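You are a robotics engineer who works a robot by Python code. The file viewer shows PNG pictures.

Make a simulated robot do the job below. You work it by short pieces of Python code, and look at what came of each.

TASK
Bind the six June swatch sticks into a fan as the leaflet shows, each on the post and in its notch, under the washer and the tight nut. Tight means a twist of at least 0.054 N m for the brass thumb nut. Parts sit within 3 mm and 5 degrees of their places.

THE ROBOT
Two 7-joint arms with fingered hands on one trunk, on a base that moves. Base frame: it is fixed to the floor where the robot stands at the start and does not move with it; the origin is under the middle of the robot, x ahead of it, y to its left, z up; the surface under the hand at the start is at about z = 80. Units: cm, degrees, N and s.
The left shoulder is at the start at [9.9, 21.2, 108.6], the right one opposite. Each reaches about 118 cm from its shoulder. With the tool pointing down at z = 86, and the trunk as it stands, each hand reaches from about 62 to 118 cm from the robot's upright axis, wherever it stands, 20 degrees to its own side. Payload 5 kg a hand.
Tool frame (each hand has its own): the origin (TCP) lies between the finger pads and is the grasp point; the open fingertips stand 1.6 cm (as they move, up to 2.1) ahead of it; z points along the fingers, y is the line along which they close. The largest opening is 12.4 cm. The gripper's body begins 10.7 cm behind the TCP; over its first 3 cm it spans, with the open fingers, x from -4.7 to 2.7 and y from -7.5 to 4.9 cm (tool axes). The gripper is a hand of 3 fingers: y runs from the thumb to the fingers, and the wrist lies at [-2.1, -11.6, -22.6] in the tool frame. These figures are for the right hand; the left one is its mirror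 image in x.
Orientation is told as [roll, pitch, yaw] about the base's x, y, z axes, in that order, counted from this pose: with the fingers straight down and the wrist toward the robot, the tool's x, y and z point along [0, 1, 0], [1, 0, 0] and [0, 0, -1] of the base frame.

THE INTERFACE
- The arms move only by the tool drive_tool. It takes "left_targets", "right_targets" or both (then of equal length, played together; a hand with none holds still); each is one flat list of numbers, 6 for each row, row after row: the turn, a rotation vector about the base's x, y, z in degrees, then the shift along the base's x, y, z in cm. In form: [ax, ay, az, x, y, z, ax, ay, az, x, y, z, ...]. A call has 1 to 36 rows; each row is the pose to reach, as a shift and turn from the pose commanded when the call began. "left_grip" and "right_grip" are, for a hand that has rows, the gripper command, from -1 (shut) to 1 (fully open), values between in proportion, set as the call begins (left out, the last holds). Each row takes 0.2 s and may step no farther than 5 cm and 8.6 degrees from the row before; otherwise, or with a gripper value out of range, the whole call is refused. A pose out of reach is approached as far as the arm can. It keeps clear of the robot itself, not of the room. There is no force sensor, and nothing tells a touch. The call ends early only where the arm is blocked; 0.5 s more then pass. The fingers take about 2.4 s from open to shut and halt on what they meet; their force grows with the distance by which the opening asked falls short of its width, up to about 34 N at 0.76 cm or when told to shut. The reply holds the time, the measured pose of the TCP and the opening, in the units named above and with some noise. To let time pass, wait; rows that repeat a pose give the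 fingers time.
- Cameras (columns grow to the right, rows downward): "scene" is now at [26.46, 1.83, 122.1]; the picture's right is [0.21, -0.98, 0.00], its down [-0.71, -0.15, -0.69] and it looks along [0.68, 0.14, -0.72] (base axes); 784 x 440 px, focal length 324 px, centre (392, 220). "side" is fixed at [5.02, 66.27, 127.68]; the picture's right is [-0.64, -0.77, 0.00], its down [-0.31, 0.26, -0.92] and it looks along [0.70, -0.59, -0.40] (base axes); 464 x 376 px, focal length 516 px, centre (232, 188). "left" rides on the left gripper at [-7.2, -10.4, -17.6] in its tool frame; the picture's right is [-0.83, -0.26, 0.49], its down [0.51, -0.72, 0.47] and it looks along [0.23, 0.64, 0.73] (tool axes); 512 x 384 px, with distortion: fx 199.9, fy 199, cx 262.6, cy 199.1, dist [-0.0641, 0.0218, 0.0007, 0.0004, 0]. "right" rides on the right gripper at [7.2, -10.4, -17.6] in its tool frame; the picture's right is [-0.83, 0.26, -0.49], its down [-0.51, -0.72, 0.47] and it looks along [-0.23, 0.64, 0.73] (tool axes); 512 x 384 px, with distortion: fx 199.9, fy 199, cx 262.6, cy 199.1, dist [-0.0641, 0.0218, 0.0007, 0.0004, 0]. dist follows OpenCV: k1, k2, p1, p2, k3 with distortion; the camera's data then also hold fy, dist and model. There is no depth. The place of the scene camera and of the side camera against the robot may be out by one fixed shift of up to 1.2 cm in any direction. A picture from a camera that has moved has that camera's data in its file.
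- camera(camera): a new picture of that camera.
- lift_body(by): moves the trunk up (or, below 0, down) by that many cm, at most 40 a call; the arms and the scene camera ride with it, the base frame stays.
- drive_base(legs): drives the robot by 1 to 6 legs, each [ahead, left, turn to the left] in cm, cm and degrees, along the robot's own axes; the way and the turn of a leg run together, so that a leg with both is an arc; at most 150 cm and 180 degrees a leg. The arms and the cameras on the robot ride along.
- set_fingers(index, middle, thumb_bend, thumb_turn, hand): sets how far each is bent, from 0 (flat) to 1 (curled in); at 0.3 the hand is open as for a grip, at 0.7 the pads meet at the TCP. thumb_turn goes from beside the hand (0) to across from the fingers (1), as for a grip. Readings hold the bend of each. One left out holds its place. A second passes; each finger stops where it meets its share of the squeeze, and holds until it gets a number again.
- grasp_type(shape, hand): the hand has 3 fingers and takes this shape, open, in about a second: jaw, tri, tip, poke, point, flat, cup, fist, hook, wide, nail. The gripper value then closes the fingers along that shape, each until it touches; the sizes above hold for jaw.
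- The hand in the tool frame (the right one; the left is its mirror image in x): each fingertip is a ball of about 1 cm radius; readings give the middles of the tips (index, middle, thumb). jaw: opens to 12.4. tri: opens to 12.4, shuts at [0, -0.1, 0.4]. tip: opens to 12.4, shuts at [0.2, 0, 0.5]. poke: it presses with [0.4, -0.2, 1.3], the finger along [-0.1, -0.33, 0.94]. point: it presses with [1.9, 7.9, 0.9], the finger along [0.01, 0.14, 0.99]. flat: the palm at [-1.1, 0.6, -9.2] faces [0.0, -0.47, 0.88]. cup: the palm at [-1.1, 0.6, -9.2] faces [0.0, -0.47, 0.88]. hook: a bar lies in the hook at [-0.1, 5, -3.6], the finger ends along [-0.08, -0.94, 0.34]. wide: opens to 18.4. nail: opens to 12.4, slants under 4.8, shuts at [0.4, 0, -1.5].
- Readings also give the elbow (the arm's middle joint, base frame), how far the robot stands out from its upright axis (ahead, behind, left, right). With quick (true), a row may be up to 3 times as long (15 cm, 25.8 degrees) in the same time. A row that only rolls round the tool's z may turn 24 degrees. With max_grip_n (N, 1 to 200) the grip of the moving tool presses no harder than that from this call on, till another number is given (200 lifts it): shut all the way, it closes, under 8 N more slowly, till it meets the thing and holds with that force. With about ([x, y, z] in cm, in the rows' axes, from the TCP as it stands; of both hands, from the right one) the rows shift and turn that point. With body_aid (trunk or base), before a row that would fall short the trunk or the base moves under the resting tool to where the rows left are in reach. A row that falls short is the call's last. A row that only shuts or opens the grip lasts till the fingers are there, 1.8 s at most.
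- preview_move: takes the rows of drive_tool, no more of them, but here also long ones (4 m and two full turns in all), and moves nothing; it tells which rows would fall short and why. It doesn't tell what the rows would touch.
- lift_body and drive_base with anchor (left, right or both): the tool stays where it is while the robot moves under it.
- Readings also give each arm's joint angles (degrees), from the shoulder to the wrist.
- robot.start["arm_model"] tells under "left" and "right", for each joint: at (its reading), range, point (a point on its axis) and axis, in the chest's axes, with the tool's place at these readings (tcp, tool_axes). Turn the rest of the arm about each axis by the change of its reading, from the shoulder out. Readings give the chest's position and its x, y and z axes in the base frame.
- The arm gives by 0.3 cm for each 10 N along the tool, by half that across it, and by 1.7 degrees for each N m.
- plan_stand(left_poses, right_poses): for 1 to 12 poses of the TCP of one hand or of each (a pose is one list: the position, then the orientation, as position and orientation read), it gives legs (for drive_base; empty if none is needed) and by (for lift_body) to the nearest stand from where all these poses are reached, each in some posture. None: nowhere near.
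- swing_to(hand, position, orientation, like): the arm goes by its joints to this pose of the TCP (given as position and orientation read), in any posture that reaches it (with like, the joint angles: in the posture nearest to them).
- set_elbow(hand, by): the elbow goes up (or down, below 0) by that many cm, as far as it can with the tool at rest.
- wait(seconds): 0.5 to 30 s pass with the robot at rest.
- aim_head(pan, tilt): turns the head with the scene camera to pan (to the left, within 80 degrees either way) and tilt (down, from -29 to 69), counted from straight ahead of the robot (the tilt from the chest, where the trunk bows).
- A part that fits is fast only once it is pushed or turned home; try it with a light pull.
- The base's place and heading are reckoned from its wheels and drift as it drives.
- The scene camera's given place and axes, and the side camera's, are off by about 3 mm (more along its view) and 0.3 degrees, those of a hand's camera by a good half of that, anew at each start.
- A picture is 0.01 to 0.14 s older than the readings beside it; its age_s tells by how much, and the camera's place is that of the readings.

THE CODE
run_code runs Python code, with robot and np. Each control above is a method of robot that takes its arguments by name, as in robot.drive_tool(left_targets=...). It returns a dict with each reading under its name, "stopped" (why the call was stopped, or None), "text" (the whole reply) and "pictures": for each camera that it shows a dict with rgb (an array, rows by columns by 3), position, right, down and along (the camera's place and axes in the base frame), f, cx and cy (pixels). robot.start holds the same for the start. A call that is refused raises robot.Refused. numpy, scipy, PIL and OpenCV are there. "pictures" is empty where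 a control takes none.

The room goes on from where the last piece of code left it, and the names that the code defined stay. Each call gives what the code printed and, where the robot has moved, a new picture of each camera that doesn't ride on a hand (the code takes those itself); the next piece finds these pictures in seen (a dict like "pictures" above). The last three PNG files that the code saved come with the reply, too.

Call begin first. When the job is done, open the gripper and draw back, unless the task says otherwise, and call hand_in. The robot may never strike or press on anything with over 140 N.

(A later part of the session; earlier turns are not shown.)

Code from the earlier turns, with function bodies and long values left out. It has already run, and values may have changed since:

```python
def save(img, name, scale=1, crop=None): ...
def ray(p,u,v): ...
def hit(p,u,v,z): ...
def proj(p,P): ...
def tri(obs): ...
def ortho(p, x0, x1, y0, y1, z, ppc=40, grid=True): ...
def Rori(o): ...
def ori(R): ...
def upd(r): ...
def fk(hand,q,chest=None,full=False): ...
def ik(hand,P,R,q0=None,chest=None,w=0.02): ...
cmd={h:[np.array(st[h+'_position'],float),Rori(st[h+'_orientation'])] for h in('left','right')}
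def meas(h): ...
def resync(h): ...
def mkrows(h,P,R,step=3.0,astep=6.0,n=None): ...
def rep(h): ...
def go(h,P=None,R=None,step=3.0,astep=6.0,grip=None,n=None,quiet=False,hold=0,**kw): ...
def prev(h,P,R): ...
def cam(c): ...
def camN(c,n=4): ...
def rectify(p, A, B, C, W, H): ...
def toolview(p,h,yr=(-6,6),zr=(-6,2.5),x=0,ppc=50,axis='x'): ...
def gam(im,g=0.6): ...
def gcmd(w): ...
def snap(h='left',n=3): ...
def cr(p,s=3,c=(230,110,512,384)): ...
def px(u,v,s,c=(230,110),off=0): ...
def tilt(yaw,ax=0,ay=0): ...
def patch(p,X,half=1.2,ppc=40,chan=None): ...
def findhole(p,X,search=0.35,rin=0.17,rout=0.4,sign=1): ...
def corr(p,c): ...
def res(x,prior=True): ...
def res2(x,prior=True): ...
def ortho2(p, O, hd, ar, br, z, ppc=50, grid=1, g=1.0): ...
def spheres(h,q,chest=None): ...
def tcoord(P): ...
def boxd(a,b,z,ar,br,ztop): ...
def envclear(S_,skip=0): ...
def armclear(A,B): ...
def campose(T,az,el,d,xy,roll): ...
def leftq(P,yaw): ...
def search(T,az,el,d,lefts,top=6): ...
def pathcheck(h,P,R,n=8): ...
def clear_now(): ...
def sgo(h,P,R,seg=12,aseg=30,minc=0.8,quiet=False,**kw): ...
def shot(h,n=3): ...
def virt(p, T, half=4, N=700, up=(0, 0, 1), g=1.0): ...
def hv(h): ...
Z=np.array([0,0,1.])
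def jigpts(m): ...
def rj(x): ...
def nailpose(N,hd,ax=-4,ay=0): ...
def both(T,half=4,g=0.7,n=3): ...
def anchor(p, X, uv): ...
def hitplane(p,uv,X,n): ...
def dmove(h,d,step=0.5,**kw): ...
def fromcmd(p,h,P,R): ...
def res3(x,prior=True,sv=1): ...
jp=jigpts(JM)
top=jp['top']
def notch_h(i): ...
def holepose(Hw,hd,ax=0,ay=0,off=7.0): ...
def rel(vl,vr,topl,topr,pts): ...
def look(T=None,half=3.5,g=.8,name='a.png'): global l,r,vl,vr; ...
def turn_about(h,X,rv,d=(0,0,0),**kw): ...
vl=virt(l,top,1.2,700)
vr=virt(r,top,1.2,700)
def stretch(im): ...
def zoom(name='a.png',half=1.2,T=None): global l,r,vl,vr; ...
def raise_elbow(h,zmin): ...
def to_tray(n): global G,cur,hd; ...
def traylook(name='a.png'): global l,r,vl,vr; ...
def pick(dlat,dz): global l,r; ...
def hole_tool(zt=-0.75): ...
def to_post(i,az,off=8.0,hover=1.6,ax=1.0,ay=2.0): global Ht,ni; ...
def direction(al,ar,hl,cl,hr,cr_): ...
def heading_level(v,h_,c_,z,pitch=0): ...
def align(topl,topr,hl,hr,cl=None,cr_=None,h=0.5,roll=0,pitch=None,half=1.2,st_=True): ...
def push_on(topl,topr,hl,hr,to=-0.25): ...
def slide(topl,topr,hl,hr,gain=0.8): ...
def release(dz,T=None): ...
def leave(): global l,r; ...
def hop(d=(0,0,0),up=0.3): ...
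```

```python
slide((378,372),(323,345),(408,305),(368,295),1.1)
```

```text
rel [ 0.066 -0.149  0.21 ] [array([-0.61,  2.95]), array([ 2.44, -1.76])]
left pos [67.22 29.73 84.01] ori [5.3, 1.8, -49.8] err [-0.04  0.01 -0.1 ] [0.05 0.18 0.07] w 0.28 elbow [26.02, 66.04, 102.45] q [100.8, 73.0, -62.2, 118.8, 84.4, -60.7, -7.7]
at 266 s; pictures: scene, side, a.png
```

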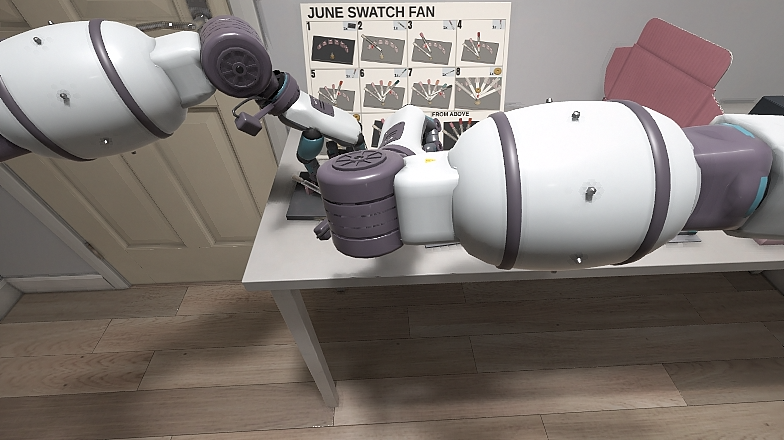

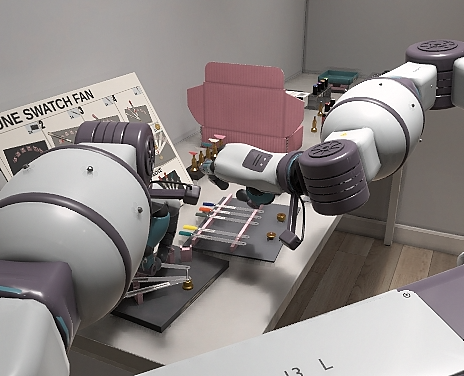

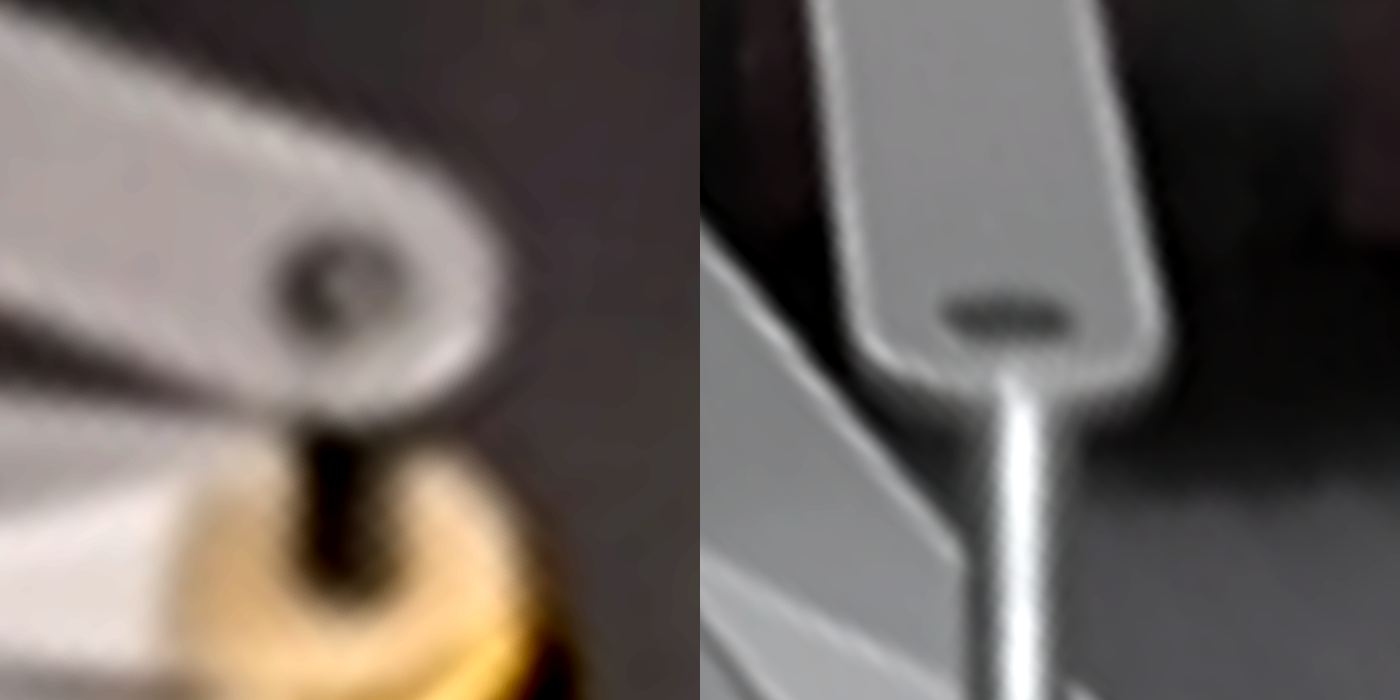

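```python
dmove('left',0.05*hv(30-90)-0.3*Z,step=.31); rep('left'); zoom()
```

```text
left pos [67.36 29.64 83.68] ori [5.2, 1.8, -49.8] err [ 0.07 -0.03 -0.13] [-0.01  0.26  0.07] w 0.28 elbow [26.25, 65.93, 102.43] q [100.6, 72.8, -62.3, 118.8, 84.1, -60.5, -7.6]
at 267 s; pictures: scene, side, a.png
```

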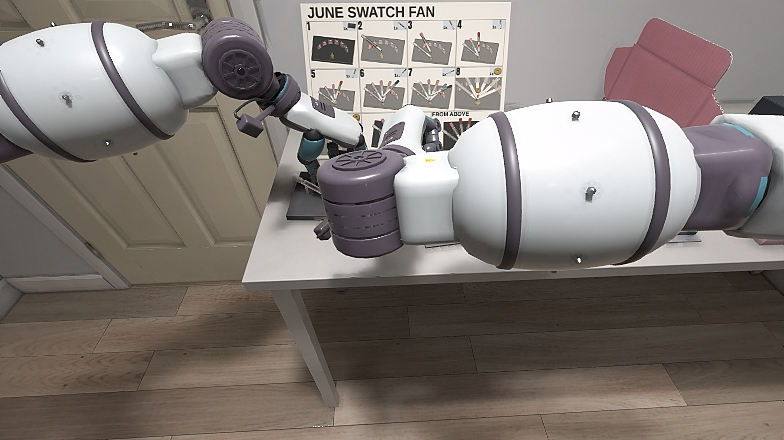

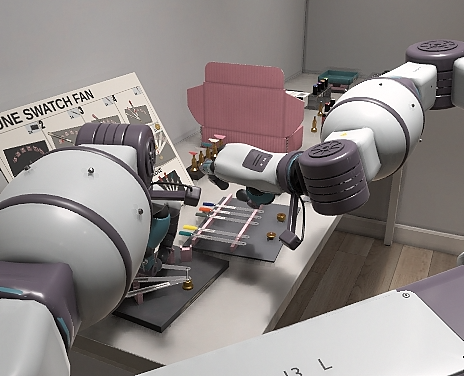

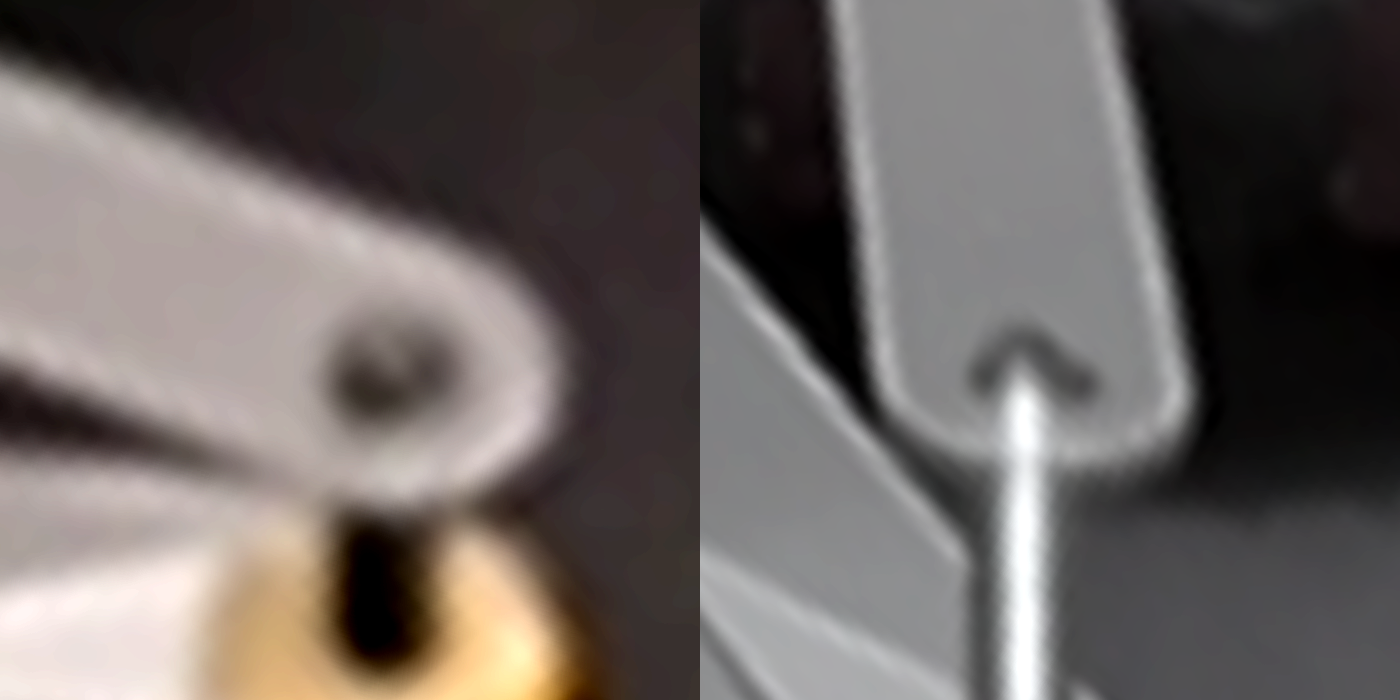

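```python
dmove('left',0.03*hv(30+90)-0.6*Z,step=.3); rep('left'); look(top-Z+2*hv(notch_h(ni)),4.5)
```

```text
left pos [67.24 29.68 83.23] ori [5.3, 1.8, -49.8] err [-0.03 -0.02  0.02] [0.05 0.18 0.07] w 0.29 elbow [25.9, 66.07, 102.31] q [100.0, 73.0, -62.4, 118.8, 83.8, -60.0, -7.8]
at 267 s; pictures: scene, side, a.png
```

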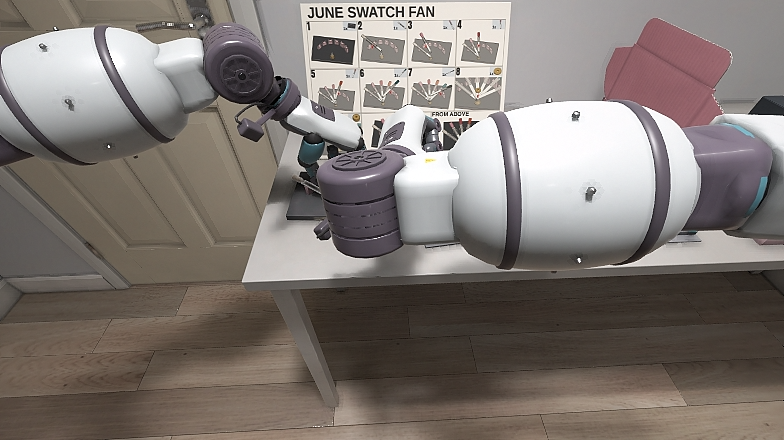

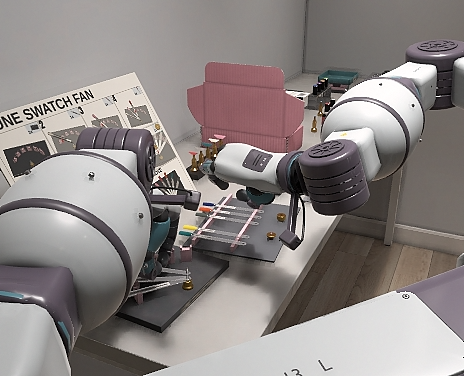

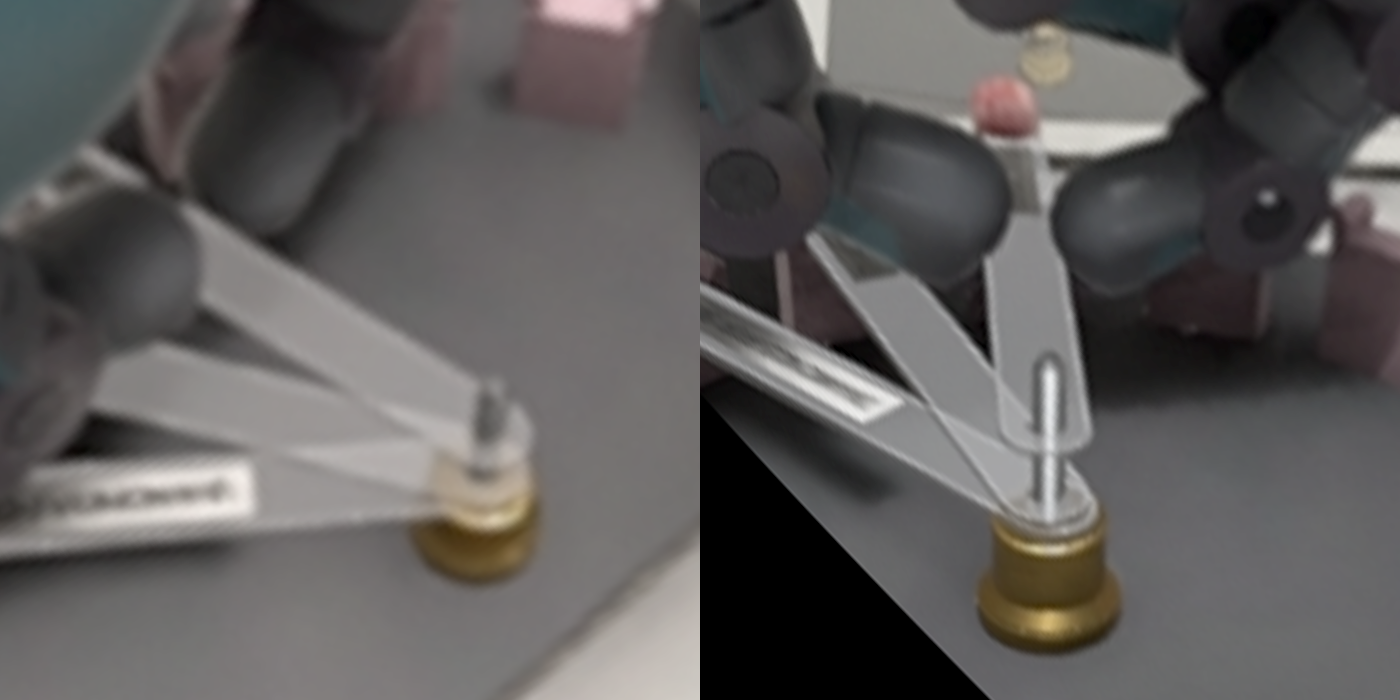

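```python
release(-0.63); leave()
```

```text
left pos [67.37 29.66 82.58] ori [5.3, 1.8, -49.8] err [ 0.1  -0.04 -0.  ] [0.05 0.18 0.07] w 0.35 elbow [26.11, 66.2, 101.75] q [99.5, 72.9, -62.5, 118.7, 83.4, -59.5, -7.8]
1.17 [[-0.6, 1.59, -1.46], [1.22, -0.3, -6.98], [-0.21, -1.73, -1.72]]
at 273 s; pictures: scene, side, b.png, a.png
```

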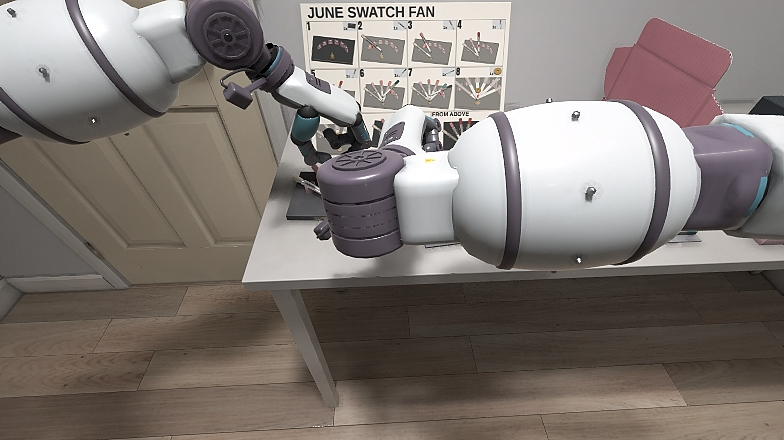

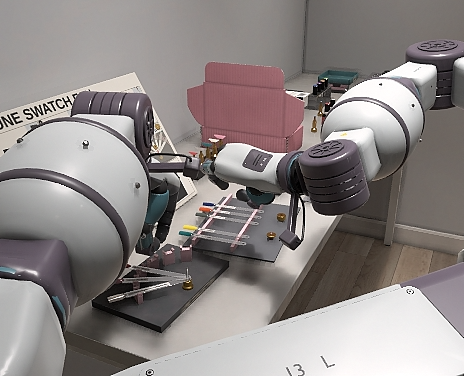

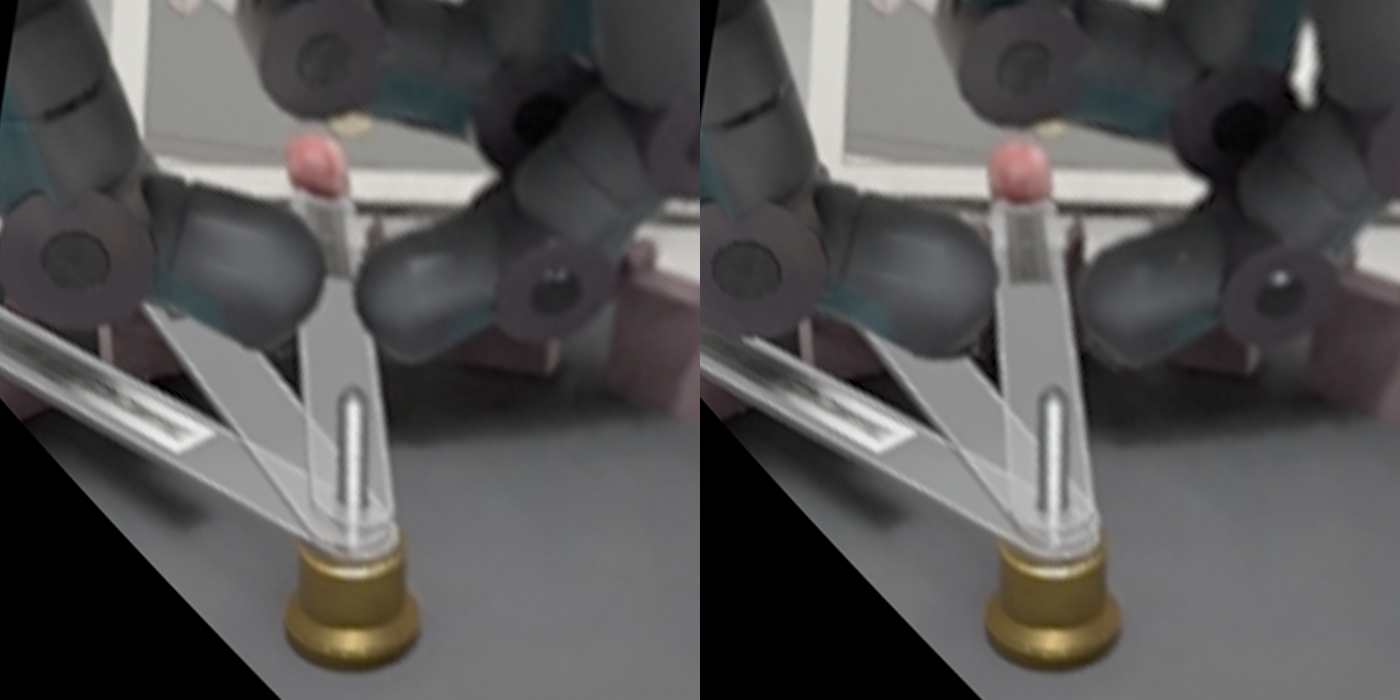

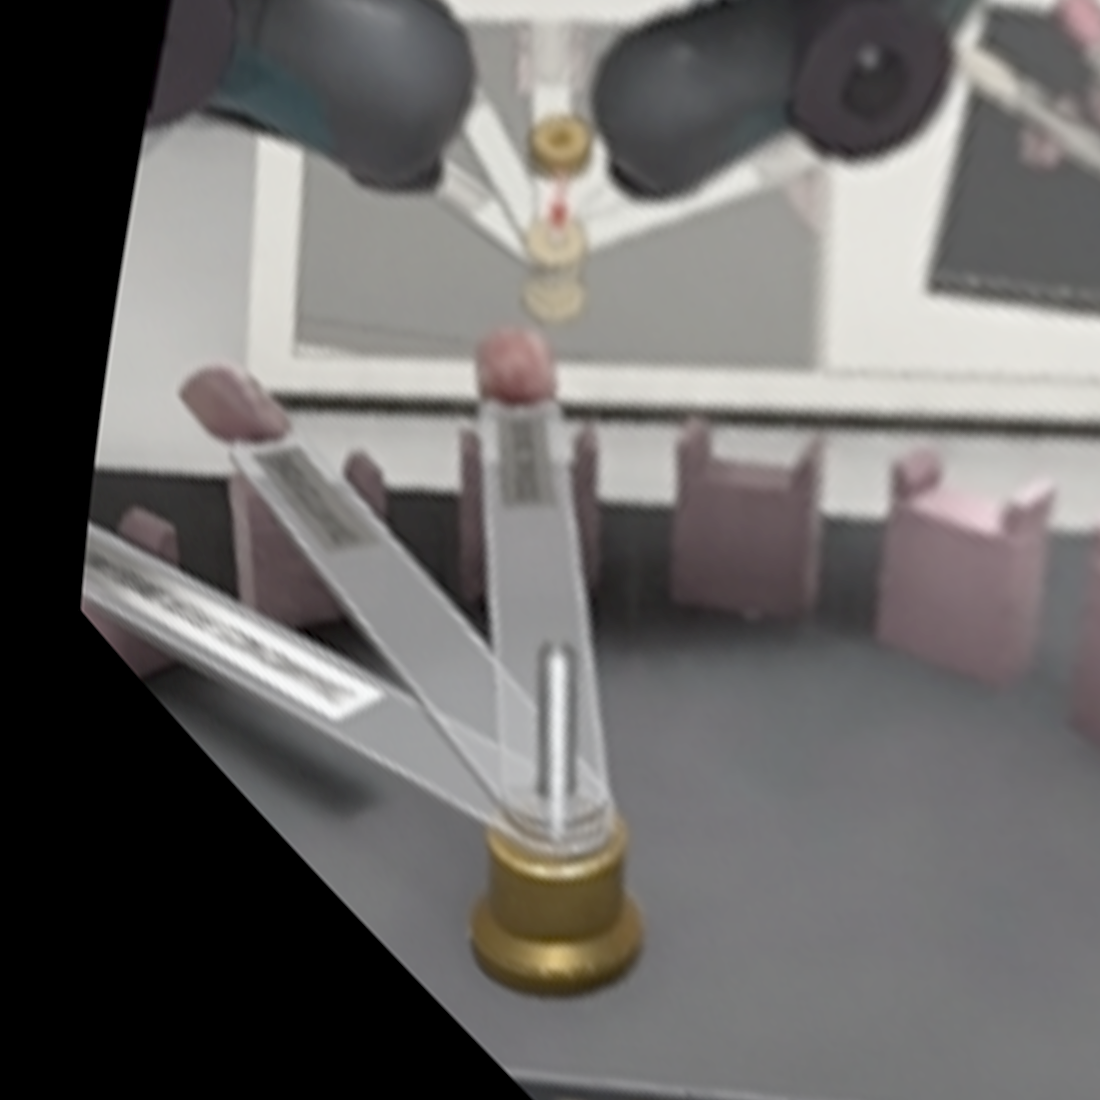

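```python
to_tray('orange')
```

```text
left pos [77.17  5.31 81.97] ori [0.1, -1.5, -55.3] err [-0.09  0.07 -0.08] [ 0.06 -0.08  0.  ] w 1.0 elbow [45.22, 50.88, 96.18] q [105.1, 42.5, -66.7, 103.9, 75.6, -63.3, 1.7]
right pos [84.3  -7.73 92.87] ori [-65.5, -37.9, 52.5] err [-0.03 -0.18  0.13] [ 0.22  0.11 -0.24] w 1.48 elbow [48.62, -49.38, 107.95] q [126.5, 40.1, -109.8, 119.4, -20.0, -77.8, 62.6]
clear [4.8 3.6 4.6]
left hole [-0.116  0.062  0.   ] 34.948196 w 1.0 [[-0.54, 1.56, -1.37], [1.32, -0.41, -5.67], [-0.34, -1.71, -1.6]]
at 289 s; pictures: scene, side, a.png
```

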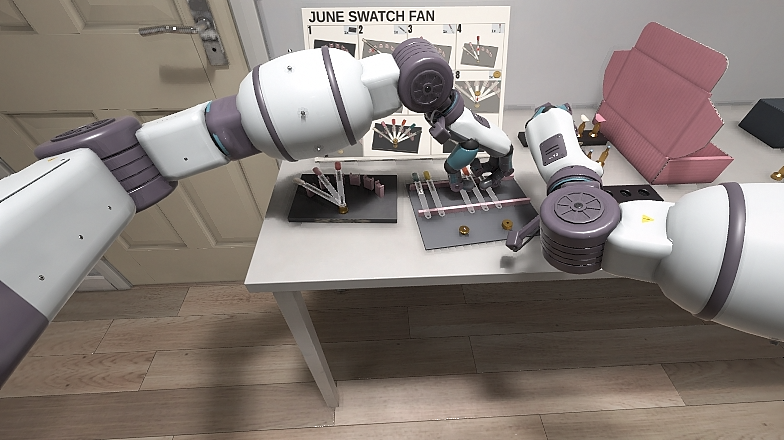

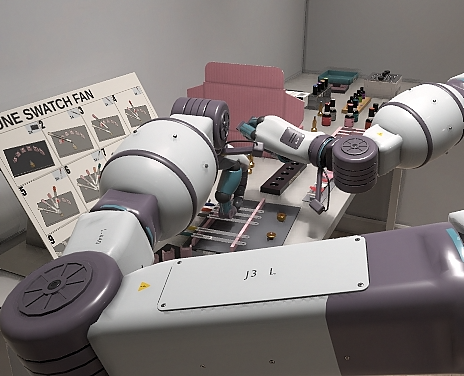

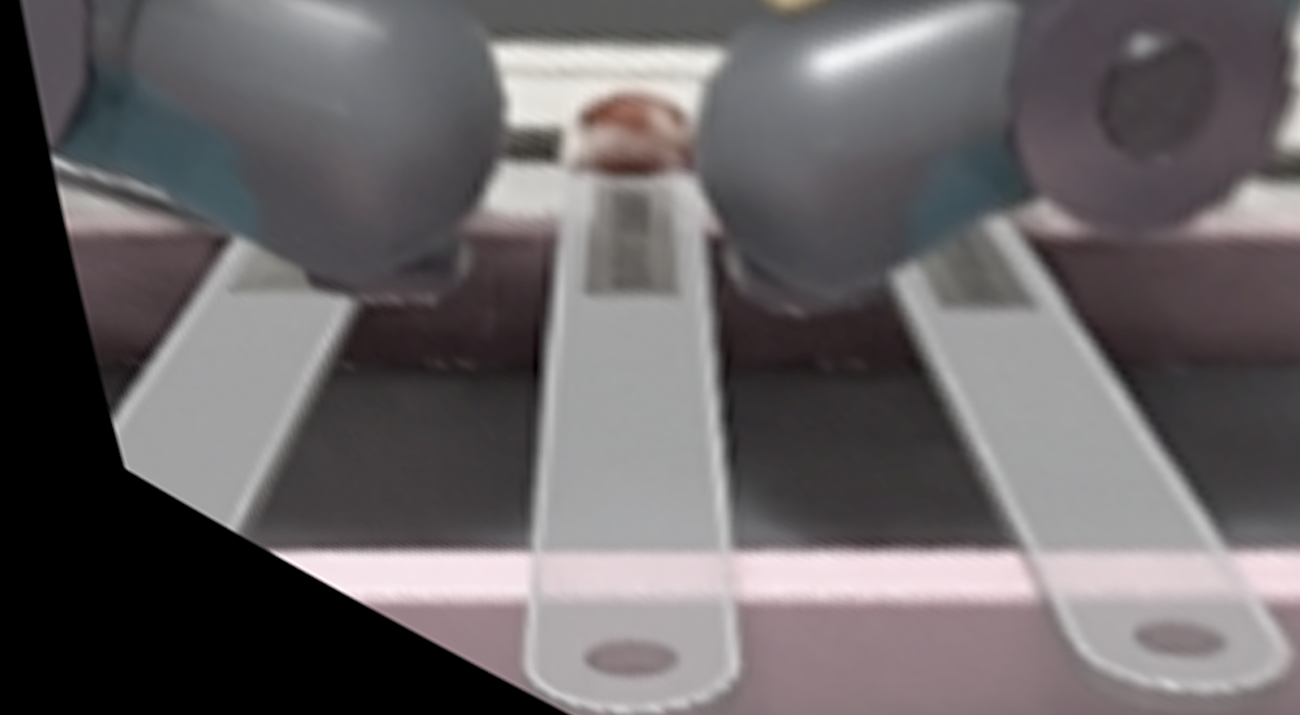

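```python
pick(-0.22,-0.6)
```

```text
left pos [77.25  5.16 81.36] ori [0.1, -1.5, -55.3] err [-0.12  0.1  -0.09] [ 0.06 -0.08  0.  ] w 1.0 elbow [45.41, 50.71, 96.32] q [104.0, 42.2, -67.2, 103.3, 74.9, -62.4, 1.4]
0.26 [[-0.59, 1.11, -1.28], [1.24, -0.37, -6.73], [-0.2, -1.4, -1.62]]
0.26
at 293 s; pictures: scene, side, a.png, b.png
```

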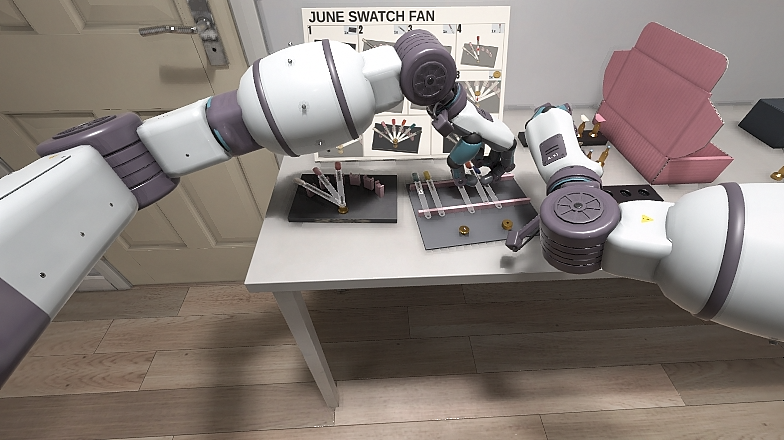

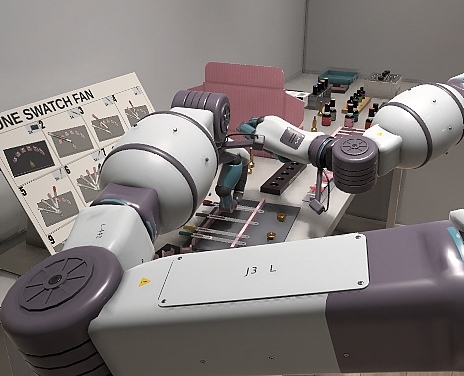

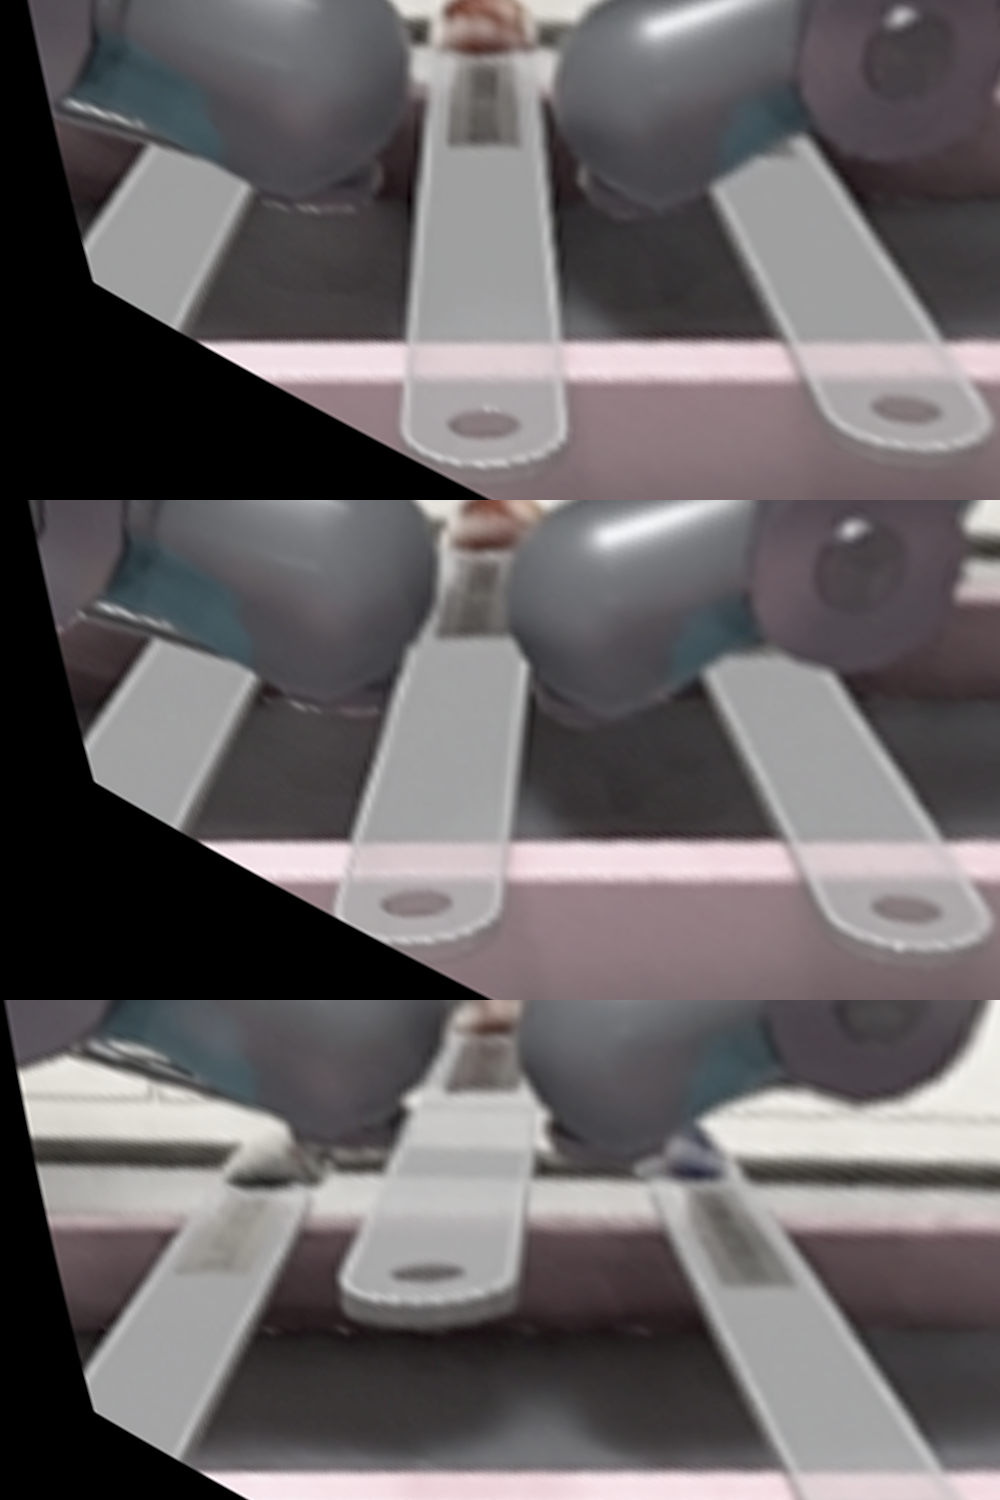

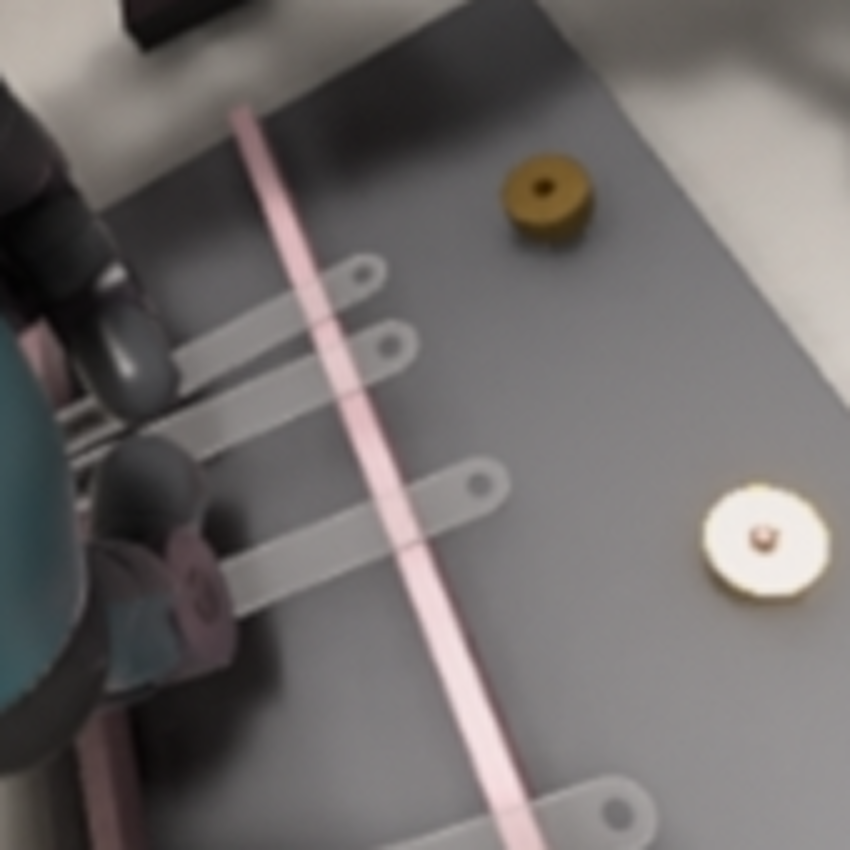

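```python
to_post(3,22,off=7,hover=0.9,ax=4,ay=5)
```

```text
hole tool [-5.551 -0.868 -0.755] [307.445 218.789] 33.587555
left pos [68.29 28.05 85.6 ] ori [5.0, 3.8, -72.3] err [0.03 0.25 0.04] [-0.19 -0.05  0.14] w 0.26 elbow [30.46, 64.05, 101.86] q [101.6, 66.6, -60.6, 111.3, 97.1, -69.1, -33.8]
right pos [67.28 10.59 91.5 ] ori [-41.3, -29.2, 23.3] err [-0.22 -0.27  0.07] [ 0.14 -0.03 -0.09] w 1.48 elbow [57.21, -25.32, 113.78] q [132.1, 9.1, -105.4, 121.7, 21.3, -115.4, 78.3]
clear [6.5 8.3 5.4]
at 308 s; pictures: scene, side, a.png
```

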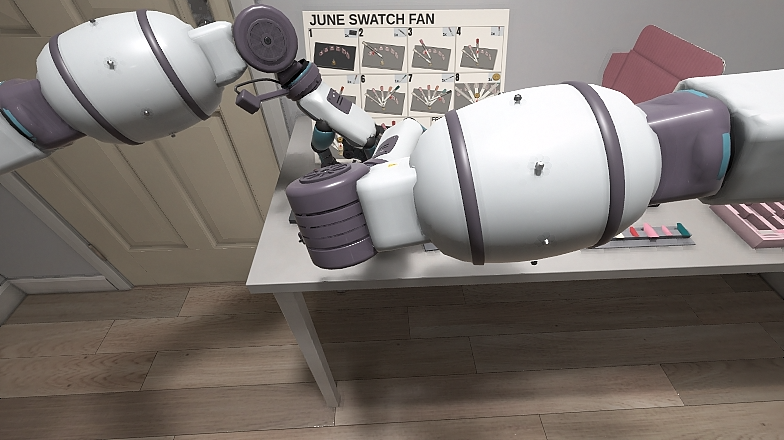

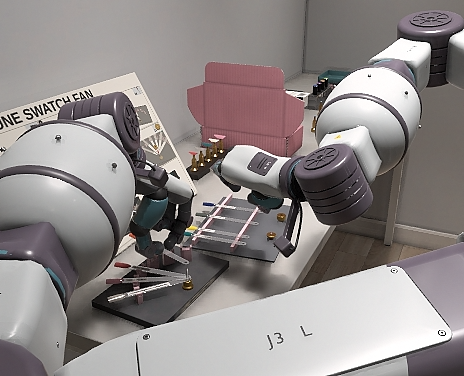

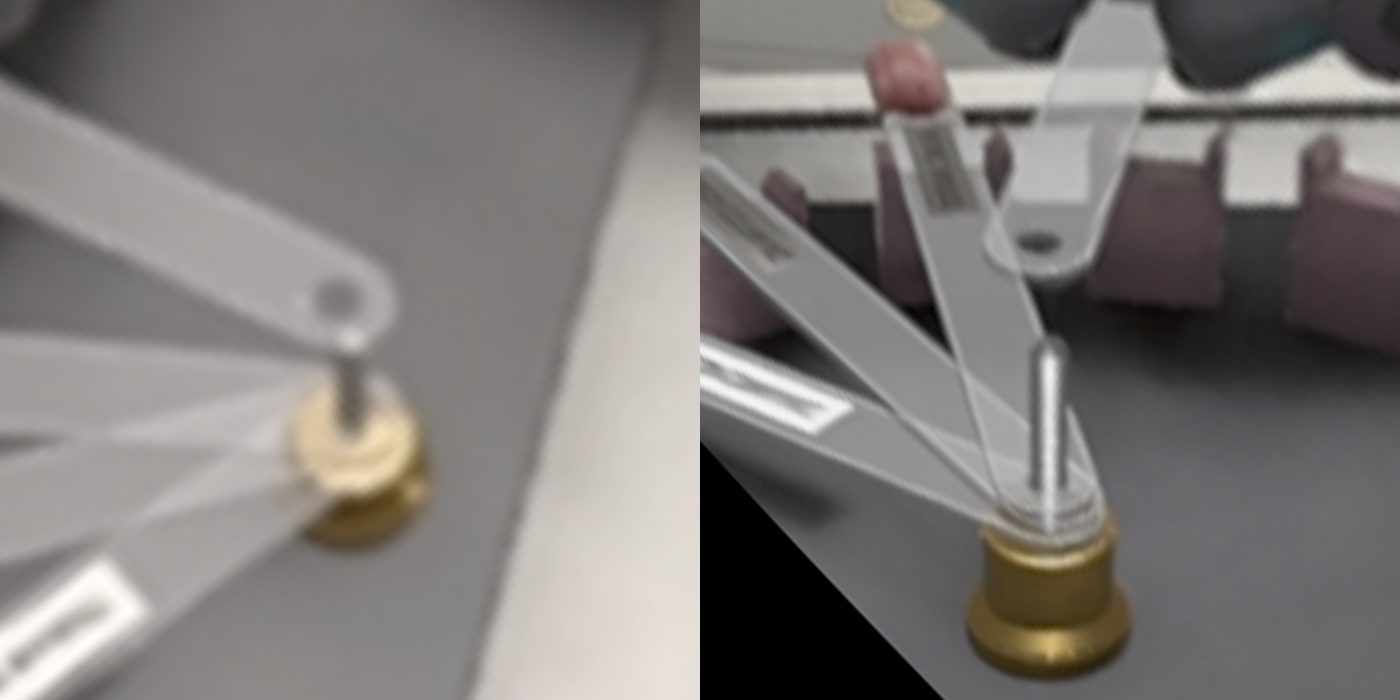

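```python
align((349,339),(349,341),(339,299),(338,243),(0,134),(405,70),h=0.4,pitch=1.0)
```

```text
rel [0.017 0.132 1.053] [array([ 0.01, -1.09]), array([-0.91,  0.56])]
pitch 3.883627053590046 headings 11.05768739409974 10.598093516144694 want 10.385883182554318
left pos [68.16 27.73 84.56] ori [2.2, 4.5, -73.0] err [-0.06  0.11 -0.07] [ 0.17 -0.01  0.09] w 0.26 elbow [30.91, 63.5, 101.52] q [101.0, 65.4, -61.1, 109.4, 98.4, -70.6, -34.4]
at 309 s; pictures: scene, side, a.png
```

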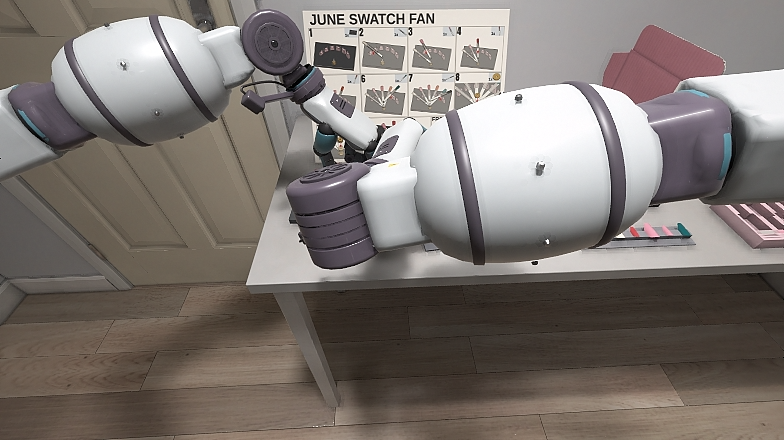

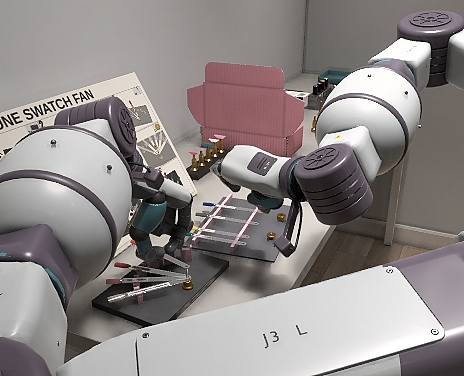

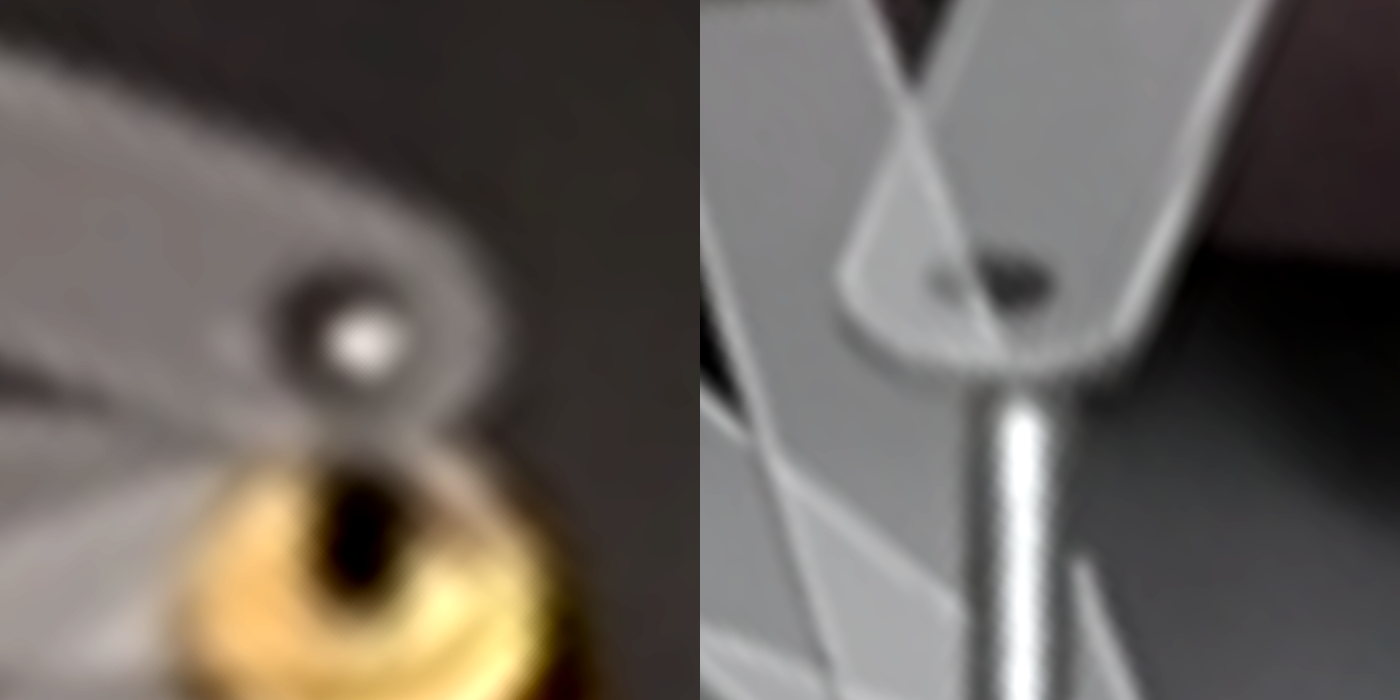

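```python
def push_on(topl,topr,hl,hr,to=-0.2):
    H,=rel(vl,vr,topl,topr,[(hl,hr)])
    e=top-H; dmove('left',[e[0],e[1],0.3],step=1); dmove('left',[0,0,e[2]+to-0.3],step=.45); rep('left'); zoom()
push_on((362,341),(322,365),(337,327),(291,283))
```

```text
rel [0.023 0.121 0.286] [array([0.02, 0.33]), array([ 0.28, -0.17])]
left pos [68.22 27.77 84.09] ori [2.2, 4.6, -73.0] err [ 0.02  0.27 -0.05] [0.27 0.02 0.09] w 0.26 elbow [31.04, 63.27, 101.14] q [100.5, 65.3, -61.1, 109.3, 98.1, -70.3, -34.5]
at 310 s; pictures: scene, side, a.png
```

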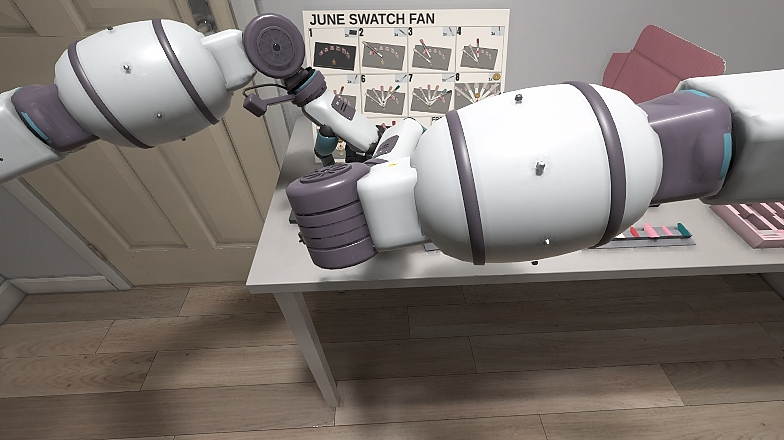

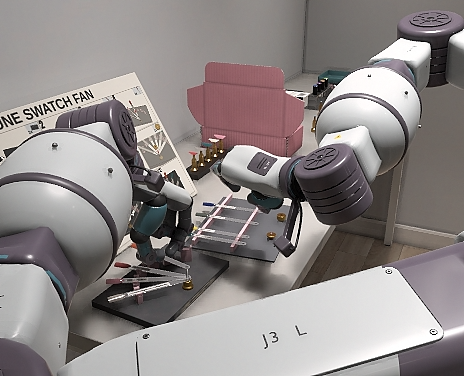

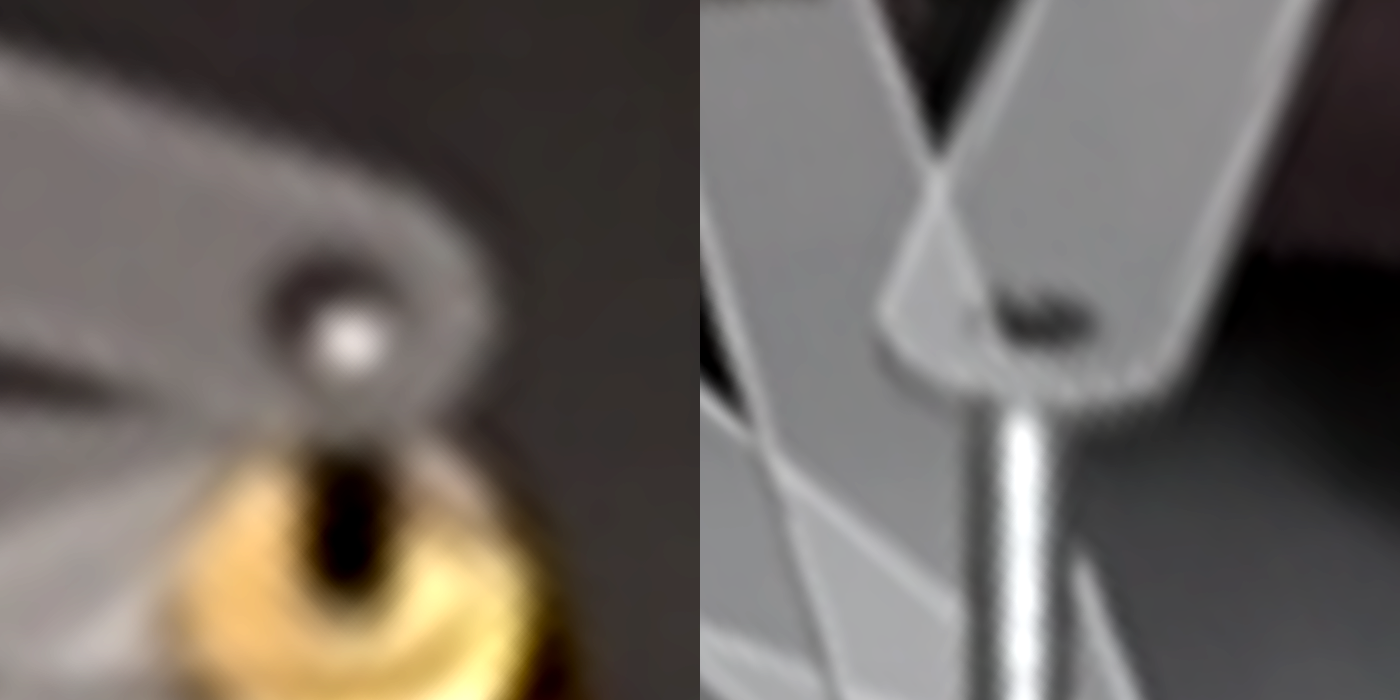

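```python
def slide(topl,topr,hl,hr,gain=1.0,down=0.15):
    H,=rel(vl,vr,topl,topr,[(hl,hr)])
    e=(top-H)*gain; dmove('left',[e[0],e[1],-down],step=1,hold=1); rep('left'); zoom()
slide((348,340),(324,365),(330,314),(333,323))
```

```text
rel [ 0.074 -0.001  0.124] [array([-0.08, -1.06]), array([-0.9 ,  0.54])]
left pos [68.12 27.69 83.99] ori [2.3, 4.6, -72.9] err [-0.    0.19 -0.  ] [ 0.3  -0.08  0.18] w 0.26 elbow [30.89, 63.23, 101.18] q [100.4, 65.3, -61.1, 109.5, 97.9, -70.2, -34.5]
at 311 s; pictures: scene, side, a.png
```

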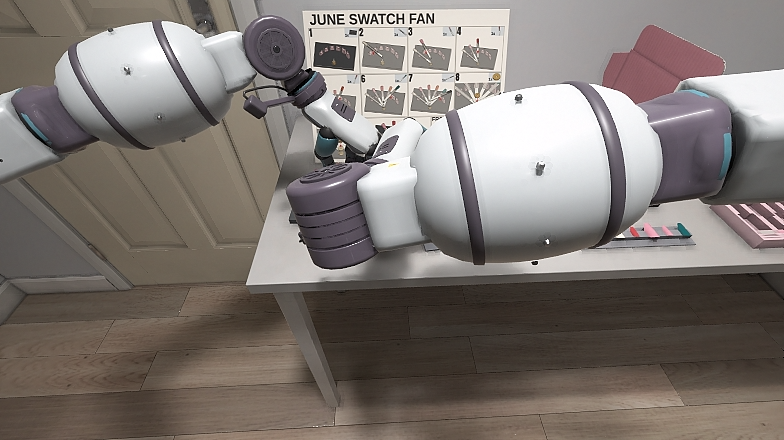

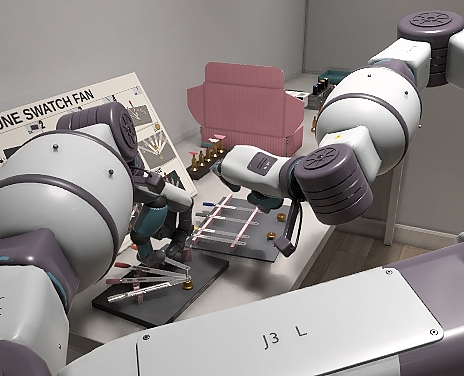

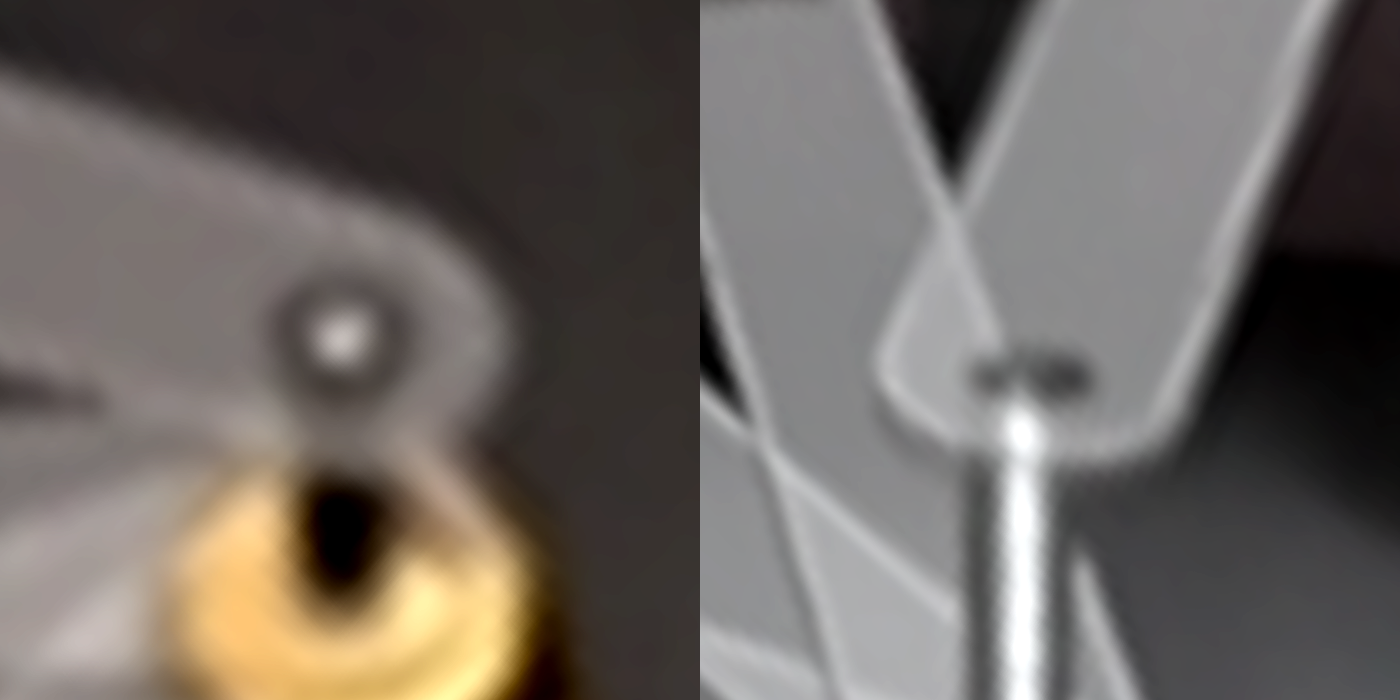

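```python
dmove('left',0.04*hv(22+90)-0.6*Z,step=.31); rep('left'); look(top-Z+2*hv(notch_h(ni)),4.5)
ar,_=anchor(vr,top,proj(vr,top)); print(proj(vr,top),proj(vr,jp['F'][ni]+0.4*hv(notch_h(ni))+0.6*Z))
```

```text
left pos [68.13 27.63 83.35] ori [2.3, 4.6, -73.0] err [ 0.02  0.09 -0.04] [ 0.3  -0.08  0.08] w 0.26 elbow [30.99, 63.24, 101.17] q [99.8, 65.3, -61.2, 109.4, 97.7, -69.7, -34.7]
[320.543 357.022] [412.664 174.506]
at 312 s; pictures: scene, side, a.png
```

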